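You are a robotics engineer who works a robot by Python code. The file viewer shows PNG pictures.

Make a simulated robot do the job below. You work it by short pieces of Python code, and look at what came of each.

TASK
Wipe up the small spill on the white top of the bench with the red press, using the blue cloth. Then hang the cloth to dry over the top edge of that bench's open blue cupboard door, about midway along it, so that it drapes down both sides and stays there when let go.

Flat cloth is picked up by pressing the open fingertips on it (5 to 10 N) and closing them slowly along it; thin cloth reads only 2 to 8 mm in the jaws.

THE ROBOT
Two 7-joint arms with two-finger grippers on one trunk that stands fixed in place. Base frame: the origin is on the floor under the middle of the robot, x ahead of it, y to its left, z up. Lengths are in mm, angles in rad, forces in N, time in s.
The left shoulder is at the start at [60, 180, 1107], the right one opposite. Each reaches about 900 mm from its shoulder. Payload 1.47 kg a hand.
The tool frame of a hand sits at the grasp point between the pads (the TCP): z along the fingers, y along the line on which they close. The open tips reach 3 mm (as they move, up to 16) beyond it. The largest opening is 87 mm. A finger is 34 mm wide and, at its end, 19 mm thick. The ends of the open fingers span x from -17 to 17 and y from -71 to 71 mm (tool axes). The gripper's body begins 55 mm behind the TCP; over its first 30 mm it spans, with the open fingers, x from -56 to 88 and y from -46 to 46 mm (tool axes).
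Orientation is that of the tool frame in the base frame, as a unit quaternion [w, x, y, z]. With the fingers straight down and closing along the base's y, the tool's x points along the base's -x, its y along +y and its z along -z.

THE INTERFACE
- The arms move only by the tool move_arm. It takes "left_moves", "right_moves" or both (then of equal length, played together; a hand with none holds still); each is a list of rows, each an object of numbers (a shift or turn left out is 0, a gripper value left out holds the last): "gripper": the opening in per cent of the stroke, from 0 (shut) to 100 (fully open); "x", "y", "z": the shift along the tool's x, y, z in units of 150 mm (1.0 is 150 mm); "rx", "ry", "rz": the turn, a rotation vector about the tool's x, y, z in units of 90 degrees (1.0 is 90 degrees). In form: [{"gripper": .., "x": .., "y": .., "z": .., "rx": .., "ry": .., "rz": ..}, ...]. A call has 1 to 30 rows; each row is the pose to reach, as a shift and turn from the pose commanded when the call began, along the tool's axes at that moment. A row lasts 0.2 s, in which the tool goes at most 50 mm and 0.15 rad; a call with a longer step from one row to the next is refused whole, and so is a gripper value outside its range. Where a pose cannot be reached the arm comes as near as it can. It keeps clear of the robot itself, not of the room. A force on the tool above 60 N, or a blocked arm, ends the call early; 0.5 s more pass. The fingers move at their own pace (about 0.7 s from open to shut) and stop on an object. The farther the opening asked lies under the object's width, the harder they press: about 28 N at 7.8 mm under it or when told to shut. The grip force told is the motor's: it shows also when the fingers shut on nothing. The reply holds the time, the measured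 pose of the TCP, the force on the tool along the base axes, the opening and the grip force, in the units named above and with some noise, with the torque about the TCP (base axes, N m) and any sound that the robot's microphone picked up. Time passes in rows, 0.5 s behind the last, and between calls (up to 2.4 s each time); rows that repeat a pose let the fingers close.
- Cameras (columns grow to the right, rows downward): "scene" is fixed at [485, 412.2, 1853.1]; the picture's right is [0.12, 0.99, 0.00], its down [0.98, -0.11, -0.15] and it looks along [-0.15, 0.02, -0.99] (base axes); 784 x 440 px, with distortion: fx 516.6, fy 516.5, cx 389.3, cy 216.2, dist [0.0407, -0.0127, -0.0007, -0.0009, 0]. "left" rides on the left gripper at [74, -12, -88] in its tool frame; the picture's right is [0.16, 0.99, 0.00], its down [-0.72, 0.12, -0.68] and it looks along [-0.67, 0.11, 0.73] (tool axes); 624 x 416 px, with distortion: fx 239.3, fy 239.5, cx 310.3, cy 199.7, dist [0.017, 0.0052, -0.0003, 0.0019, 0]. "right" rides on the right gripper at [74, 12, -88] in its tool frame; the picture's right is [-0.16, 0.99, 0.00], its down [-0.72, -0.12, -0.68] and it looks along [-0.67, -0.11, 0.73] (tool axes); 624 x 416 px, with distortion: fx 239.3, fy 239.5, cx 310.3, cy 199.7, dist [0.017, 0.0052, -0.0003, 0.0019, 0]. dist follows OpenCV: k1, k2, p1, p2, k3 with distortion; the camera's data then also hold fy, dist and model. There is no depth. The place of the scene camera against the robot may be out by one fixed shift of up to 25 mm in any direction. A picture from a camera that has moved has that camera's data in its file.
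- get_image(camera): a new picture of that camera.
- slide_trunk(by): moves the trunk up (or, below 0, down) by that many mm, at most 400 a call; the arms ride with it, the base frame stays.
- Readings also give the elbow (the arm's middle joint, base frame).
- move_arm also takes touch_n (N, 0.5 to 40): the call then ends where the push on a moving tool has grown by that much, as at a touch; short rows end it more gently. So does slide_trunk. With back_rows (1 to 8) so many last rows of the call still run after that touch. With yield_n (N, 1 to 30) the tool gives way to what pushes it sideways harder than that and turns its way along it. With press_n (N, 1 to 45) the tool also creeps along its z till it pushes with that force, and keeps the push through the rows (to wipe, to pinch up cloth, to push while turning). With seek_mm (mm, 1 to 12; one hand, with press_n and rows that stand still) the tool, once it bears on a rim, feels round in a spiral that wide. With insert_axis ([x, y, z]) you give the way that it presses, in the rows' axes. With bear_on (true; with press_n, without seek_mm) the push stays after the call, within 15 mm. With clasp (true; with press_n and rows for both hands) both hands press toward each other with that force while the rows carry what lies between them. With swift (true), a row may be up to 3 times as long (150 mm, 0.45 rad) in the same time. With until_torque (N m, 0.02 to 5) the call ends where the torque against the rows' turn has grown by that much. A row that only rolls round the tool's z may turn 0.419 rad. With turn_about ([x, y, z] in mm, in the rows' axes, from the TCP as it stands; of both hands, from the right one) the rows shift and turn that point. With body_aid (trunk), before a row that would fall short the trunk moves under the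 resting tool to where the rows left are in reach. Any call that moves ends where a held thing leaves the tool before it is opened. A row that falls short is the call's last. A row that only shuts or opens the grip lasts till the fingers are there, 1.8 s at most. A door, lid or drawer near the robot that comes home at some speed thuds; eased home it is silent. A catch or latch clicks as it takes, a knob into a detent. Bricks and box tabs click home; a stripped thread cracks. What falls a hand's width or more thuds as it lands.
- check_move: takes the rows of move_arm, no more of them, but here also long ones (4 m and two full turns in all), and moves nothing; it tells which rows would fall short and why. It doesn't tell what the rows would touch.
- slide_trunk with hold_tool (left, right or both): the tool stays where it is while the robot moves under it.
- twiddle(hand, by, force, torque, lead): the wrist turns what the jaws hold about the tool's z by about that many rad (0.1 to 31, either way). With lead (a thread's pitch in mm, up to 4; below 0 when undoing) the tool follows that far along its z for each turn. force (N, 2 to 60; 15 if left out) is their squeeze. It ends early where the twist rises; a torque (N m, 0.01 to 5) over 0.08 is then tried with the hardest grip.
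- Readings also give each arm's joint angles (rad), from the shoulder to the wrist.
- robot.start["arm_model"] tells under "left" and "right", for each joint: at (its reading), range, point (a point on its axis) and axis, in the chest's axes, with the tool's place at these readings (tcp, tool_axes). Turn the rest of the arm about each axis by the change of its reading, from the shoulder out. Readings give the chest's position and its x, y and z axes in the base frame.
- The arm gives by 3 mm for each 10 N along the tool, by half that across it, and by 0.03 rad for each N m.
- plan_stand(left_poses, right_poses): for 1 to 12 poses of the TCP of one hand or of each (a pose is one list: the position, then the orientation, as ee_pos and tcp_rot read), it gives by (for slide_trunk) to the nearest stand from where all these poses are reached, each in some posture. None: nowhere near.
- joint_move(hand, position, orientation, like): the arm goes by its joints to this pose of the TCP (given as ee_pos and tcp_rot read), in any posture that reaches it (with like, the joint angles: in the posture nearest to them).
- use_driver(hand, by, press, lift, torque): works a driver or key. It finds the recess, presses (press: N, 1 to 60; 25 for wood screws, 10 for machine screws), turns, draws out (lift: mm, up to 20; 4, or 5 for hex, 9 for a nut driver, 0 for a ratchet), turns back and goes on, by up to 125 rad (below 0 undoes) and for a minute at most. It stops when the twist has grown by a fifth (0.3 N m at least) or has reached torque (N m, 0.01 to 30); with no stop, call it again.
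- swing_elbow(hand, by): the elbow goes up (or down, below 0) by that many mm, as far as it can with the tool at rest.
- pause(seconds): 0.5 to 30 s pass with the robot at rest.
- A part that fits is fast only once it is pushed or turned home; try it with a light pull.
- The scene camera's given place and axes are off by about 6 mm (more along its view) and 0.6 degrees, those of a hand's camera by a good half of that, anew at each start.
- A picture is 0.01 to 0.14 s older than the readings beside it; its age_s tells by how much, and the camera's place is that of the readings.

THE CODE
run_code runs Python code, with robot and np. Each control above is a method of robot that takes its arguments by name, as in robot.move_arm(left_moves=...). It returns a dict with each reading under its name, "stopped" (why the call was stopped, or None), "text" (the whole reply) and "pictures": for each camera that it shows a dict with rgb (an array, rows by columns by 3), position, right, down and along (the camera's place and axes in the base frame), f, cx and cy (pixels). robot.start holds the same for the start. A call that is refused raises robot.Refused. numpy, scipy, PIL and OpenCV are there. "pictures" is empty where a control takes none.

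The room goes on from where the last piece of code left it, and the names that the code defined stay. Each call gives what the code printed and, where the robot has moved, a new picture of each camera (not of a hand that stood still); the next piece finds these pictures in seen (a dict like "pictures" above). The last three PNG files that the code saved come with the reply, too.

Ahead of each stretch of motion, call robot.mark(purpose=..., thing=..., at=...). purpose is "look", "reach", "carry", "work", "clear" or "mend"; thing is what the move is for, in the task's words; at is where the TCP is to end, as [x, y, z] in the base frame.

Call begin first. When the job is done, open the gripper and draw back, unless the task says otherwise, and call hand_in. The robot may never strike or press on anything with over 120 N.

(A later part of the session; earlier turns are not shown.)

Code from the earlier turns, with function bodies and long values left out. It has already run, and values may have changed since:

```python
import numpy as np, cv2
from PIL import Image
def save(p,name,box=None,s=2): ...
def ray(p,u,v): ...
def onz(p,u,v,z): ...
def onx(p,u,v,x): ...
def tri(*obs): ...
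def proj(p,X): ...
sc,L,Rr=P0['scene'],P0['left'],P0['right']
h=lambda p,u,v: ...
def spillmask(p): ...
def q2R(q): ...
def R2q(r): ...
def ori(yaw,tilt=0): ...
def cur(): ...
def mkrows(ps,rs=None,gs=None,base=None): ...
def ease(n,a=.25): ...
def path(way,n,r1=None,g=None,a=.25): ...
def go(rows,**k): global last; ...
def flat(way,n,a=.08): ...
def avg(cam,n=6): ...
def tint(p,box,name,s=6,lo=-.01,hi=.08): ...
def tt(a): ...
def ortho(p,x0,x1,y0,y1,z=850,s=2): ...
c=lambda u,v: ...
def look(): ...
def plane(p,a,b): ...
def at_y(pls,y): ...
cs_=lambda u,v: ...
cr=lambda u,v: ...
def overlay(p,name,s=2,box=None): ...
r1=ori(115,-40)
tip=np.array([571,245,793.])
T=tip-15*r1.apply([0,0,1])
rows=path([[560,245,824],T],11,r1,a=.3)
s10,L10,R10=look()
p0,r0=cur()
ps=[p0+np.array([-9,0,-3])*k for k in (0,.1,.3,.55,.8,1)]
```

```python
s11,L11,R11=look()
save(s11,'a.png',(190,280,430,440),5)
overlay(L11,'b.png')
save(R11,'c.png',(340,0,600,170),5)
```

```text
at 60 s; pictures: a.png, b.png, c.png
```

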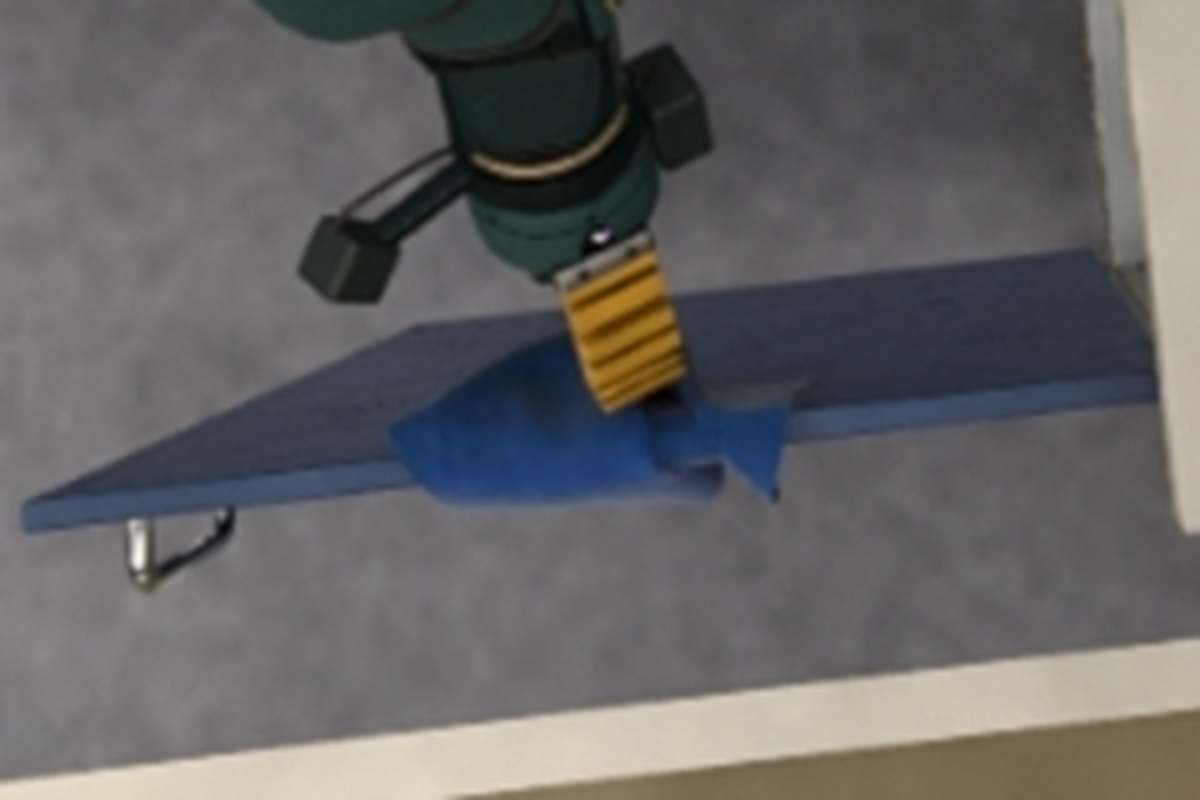

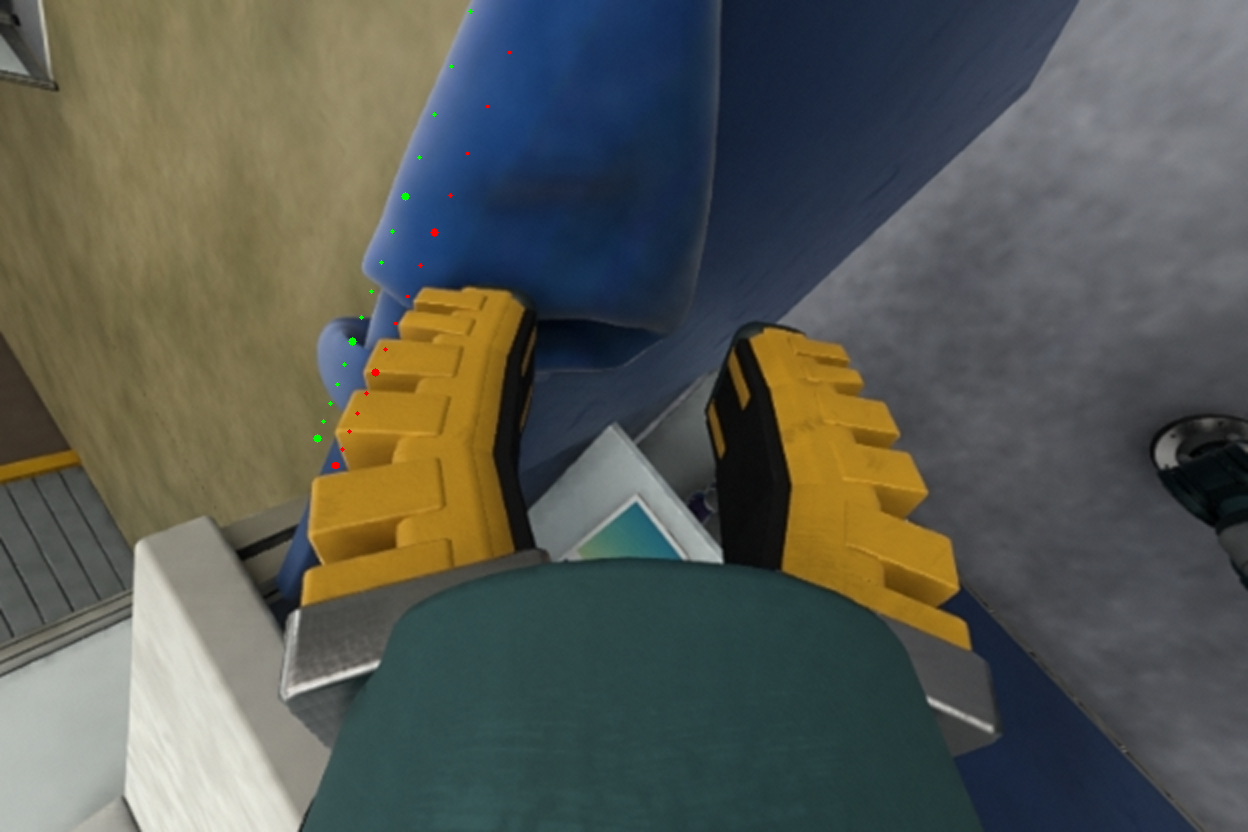

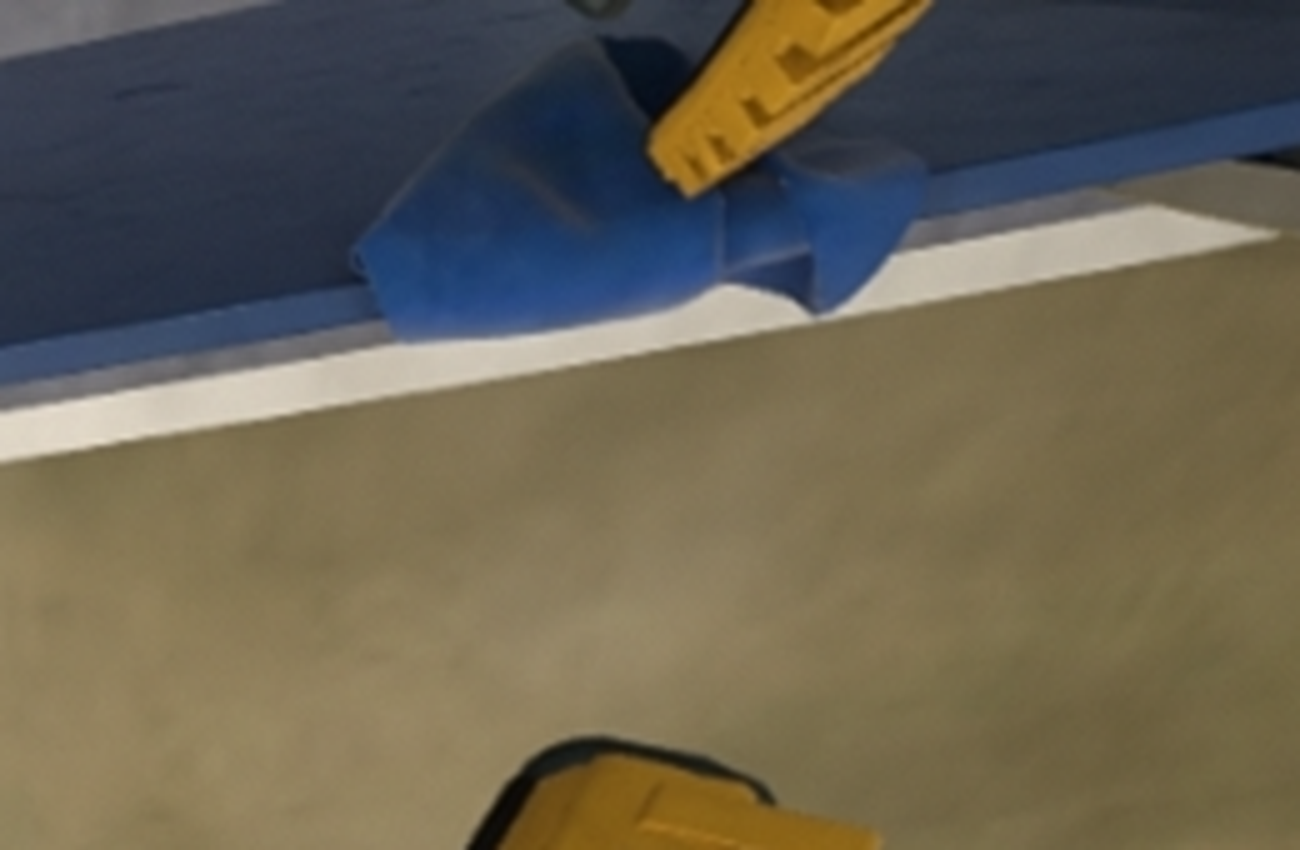

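```python
robot.mark(purpose='clear',thing='blue cloth',at=[465,245,890])
rows=path([[520,245,822],[465,245,890]],9,a=.35)
for i,r in enumerate(rows): r['gripper']=50 if i<4 else 100
print(robot.check_move(left_moves=rows)['text'])
go(rows);
```

```text
every row is in reach
t: 61.7
left_ee_pos: [465.0, 244.6, 888.5]
left_tcp_rot: [-0.184, 0.793, -0.504, 0.289]
left_force: [-0.7, 0.1, -0.4]
left_ft_torque: [0.0, -0.02, 0.02]
left_width: 86.8
left_grasp_force: 0.2
left_joint angles: [-0.134, 0.621, -0.469, 2.487, -0.164, -0.686, 1.899]
left_elbow: [299.7, 259.5, 1372.5]
left joints allow a turn about the tool's z of: [6.283, -3.491]
trunk travel left (down, up): [-107.0, 123.0]
chest position: [29.4, 1.0, 1106.5]
at 62 s; pictures: scene, left
```

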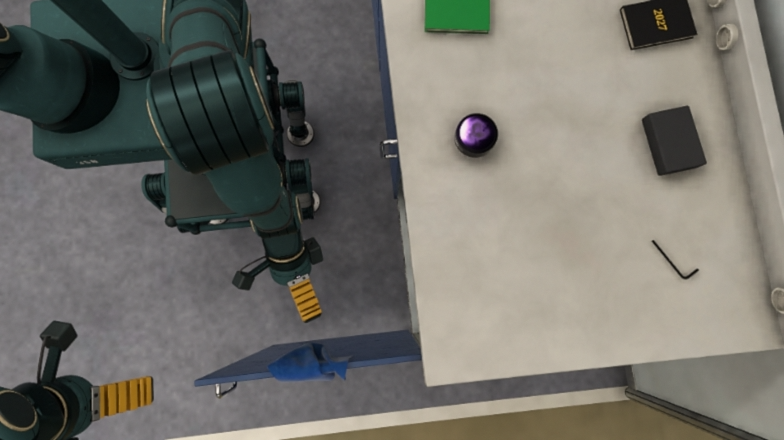

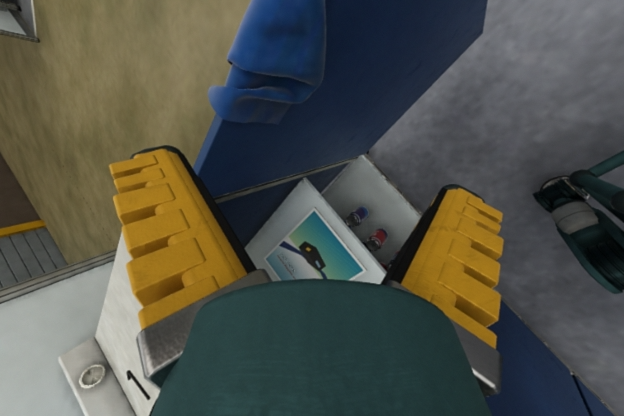

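```python
s12,L12,R12=look()
save(s12,'a.png',(190,280,430,440),5)
overlay(L12,'b.png')
save(R12,'c.png',(340,0,600,170),5)
```

```text
at 62 s; pictures: a.png, b.png, c.png
```

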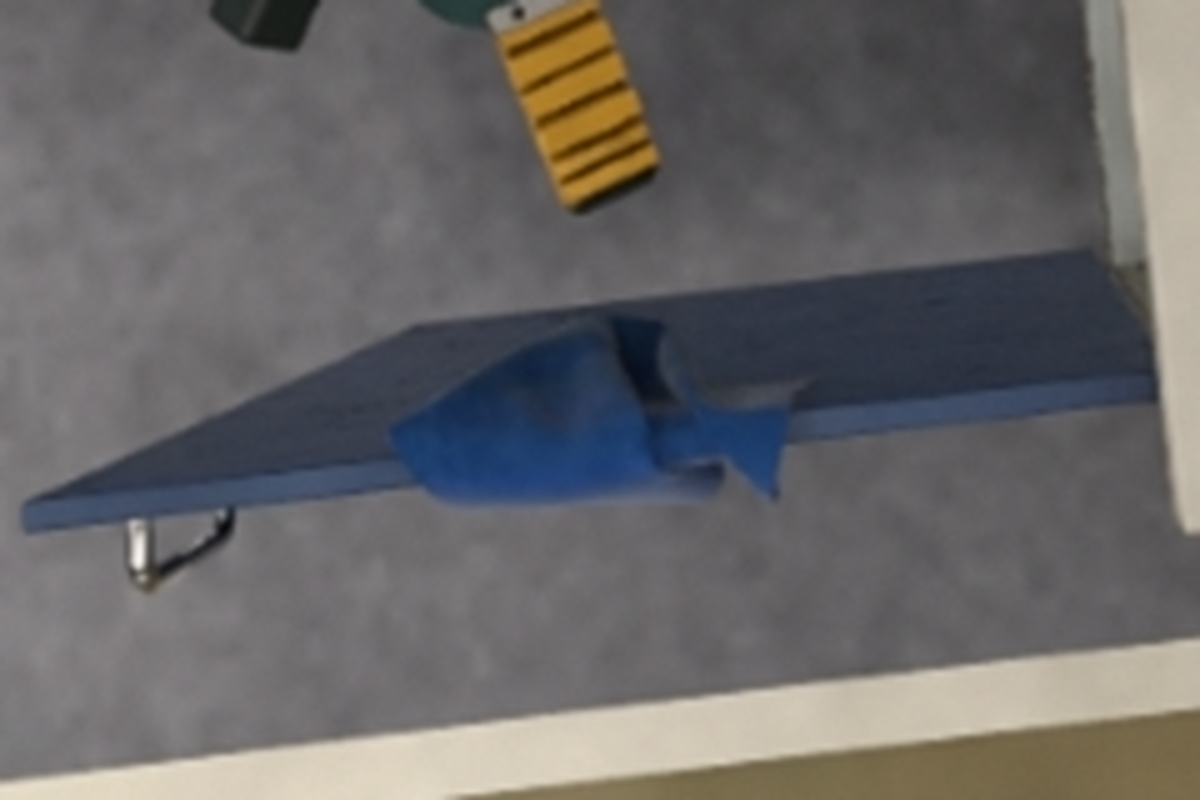

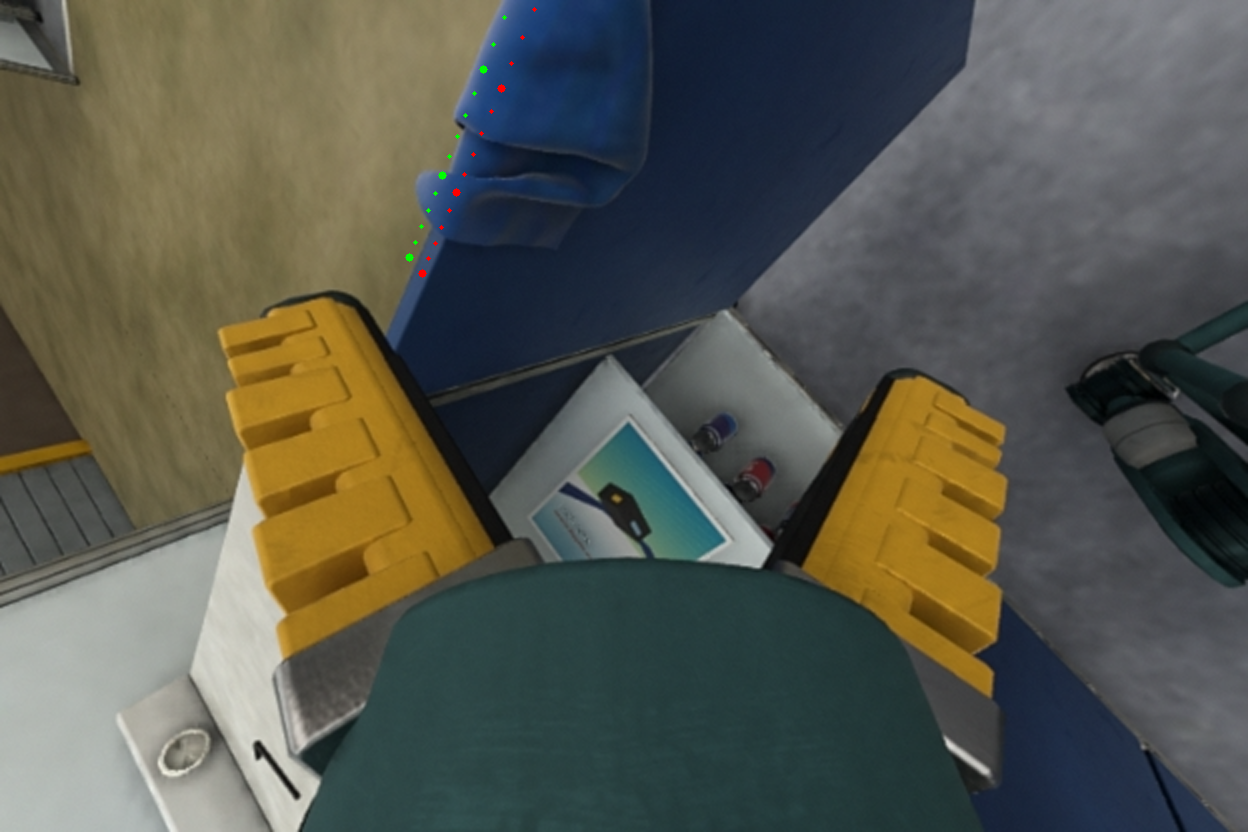

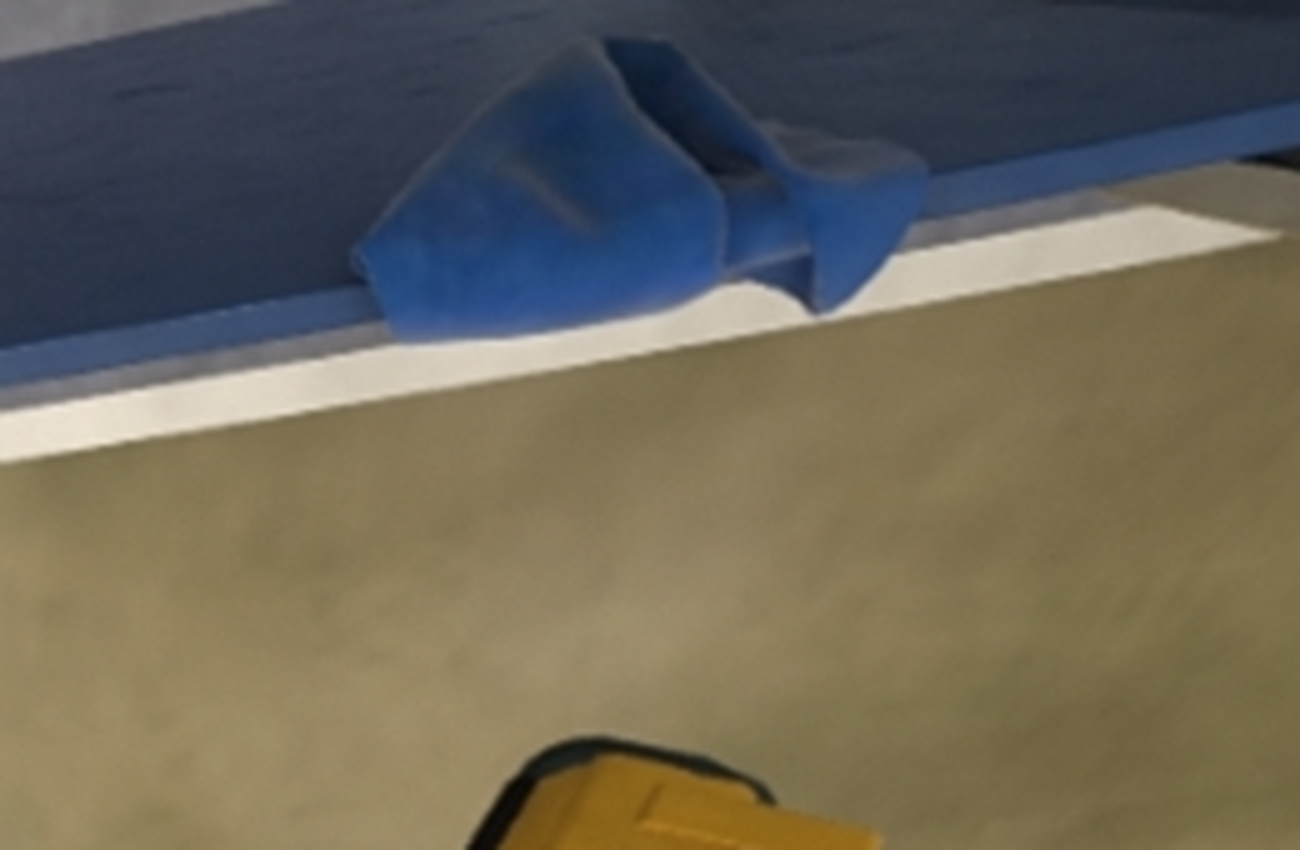

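```python
cs_=lambda u,v:(s12,190+u/5-.5,280+v/5-.5); cr=lambda u,v:(R12,340+u/5-.5,v/5-.5)
print('ends',onz(*cs_(400,462),820),onz(*cs_(787,420),820))
print('low fold',tri(cs_(605,317),cr(597,38),h(L12,638,170)))
print('low fold2',tri(cs_(663,323),cr(668,42),h(L12,605,205)))
print('corner',tri(cs_(812,381),h(L12,556,249)),onx(*h(L12,556,249),602))
r=robot.pause(seconds=4); print([l for l in r['text'].split('\n') if 'sound' in l or 'heard' in l])
s13,L13,R13=look()
fl=cv2.calcOpticalFlowFarneback(cv2.cvtColor(L12['rgb'],7),cv2.cvtColor(L13['rgb'],7),None,.5,2,21,3,5,1.1,0)
print('shift px',np.abs(fl[20:110,225:320]).mean((0,1)))
Image.fromarray(np.hstack([sc['rgb'][:,380:],s13['rgb'][:,380:]])).resize((1616,880),Image.LANCZOS).save('a.png')
save(L13,'b.png',(170,0,380,160),5)
save(R13,'c.png',(340,0,600,120),5)
```

```text
ends [606.01012692 166.07651736 820.        ] [608.21936273 315.36565689 820.        ]
low fold (array([565.5, 242.4, 764.9]), [np.float64(2.0), np.float64(4.3), np.float64(3.8)])
low fold2 (array([570.8, 265.6, 762.9]), [np.float64(2.2), np.float64(3.4), np.float64(3.5)])
corner (array([601.6, 321.2, 729.5]), [np.float64(3.6), np.float64(3.6)]) [602.         326.24328728 723.98747526]
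[]
shift px [0.0968582  0.06583564]
at 66 s; pictures: scene, a.png, b.png, c.png
```

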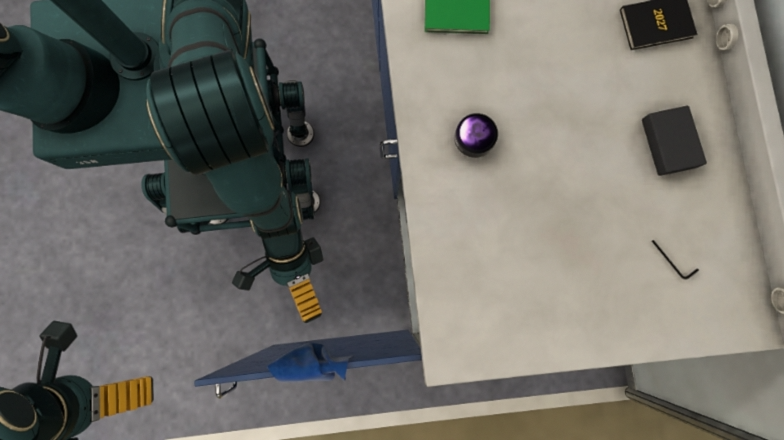

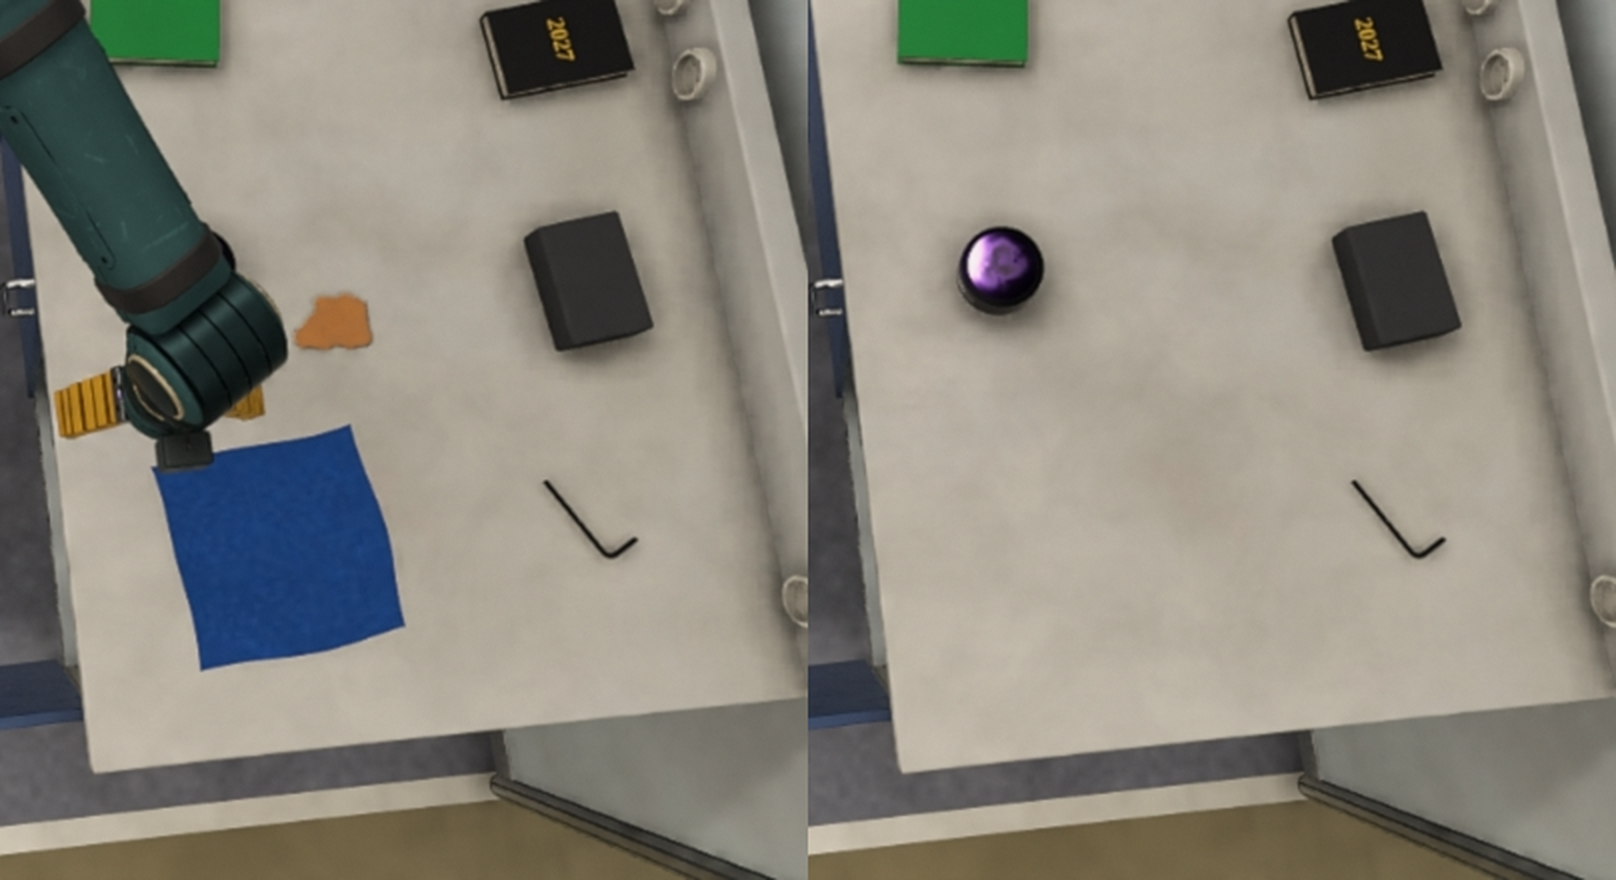

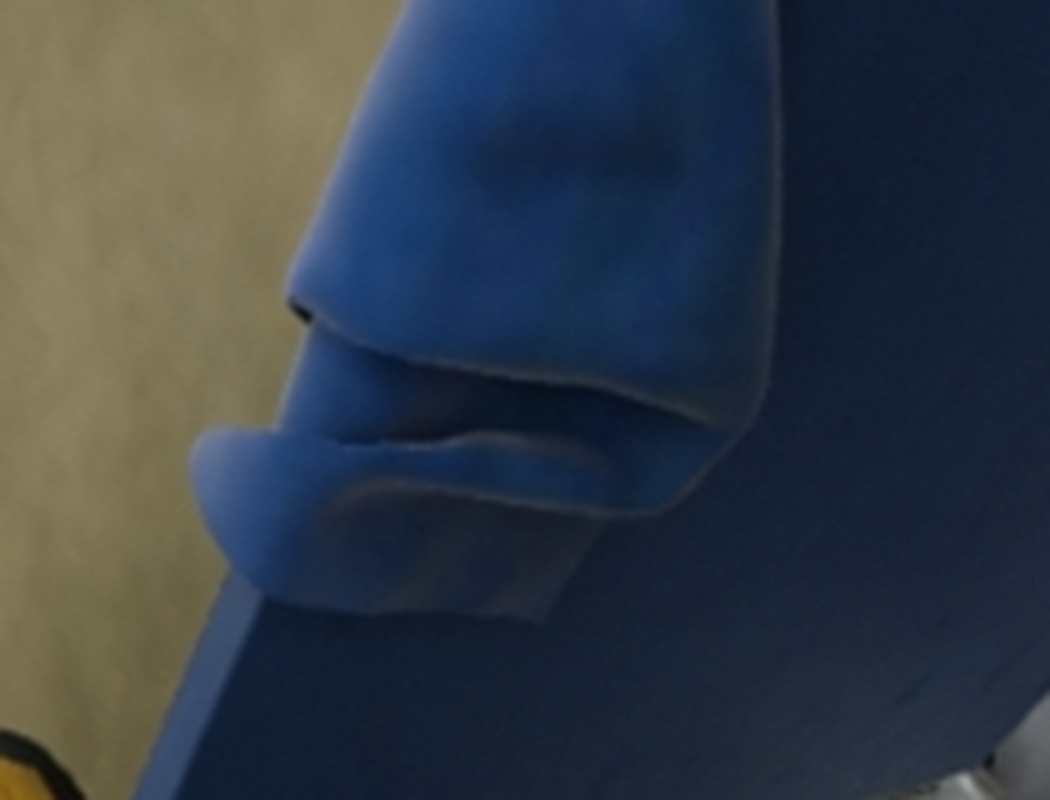

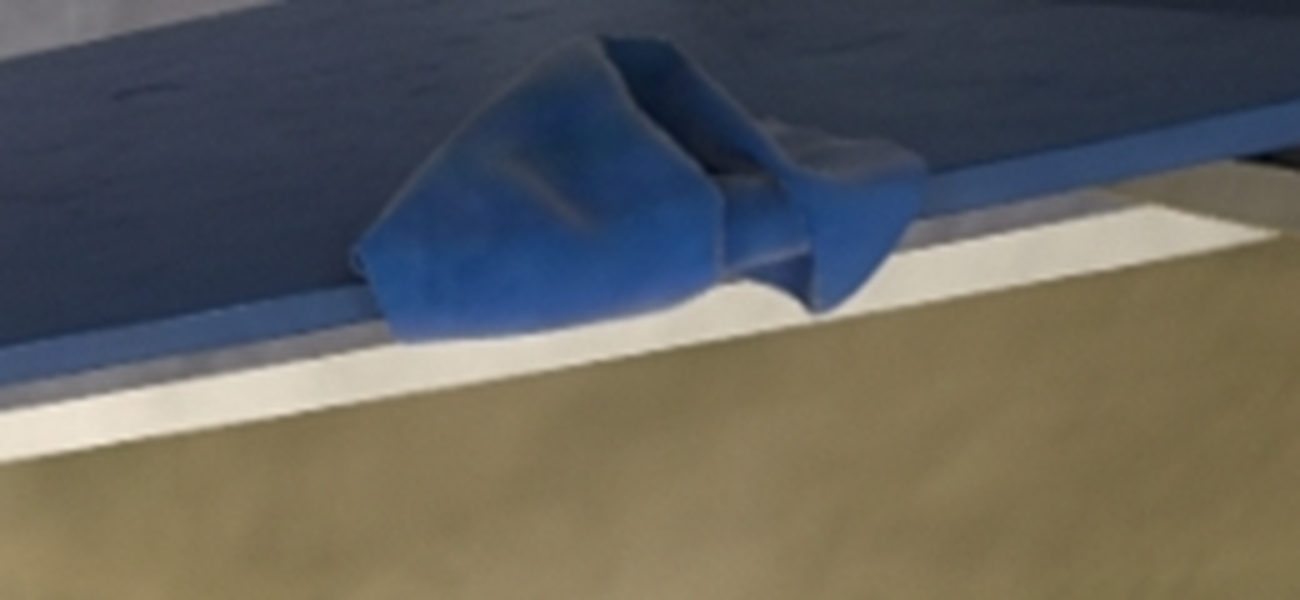

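Request:
hand_in()

```text
Handed in.
```

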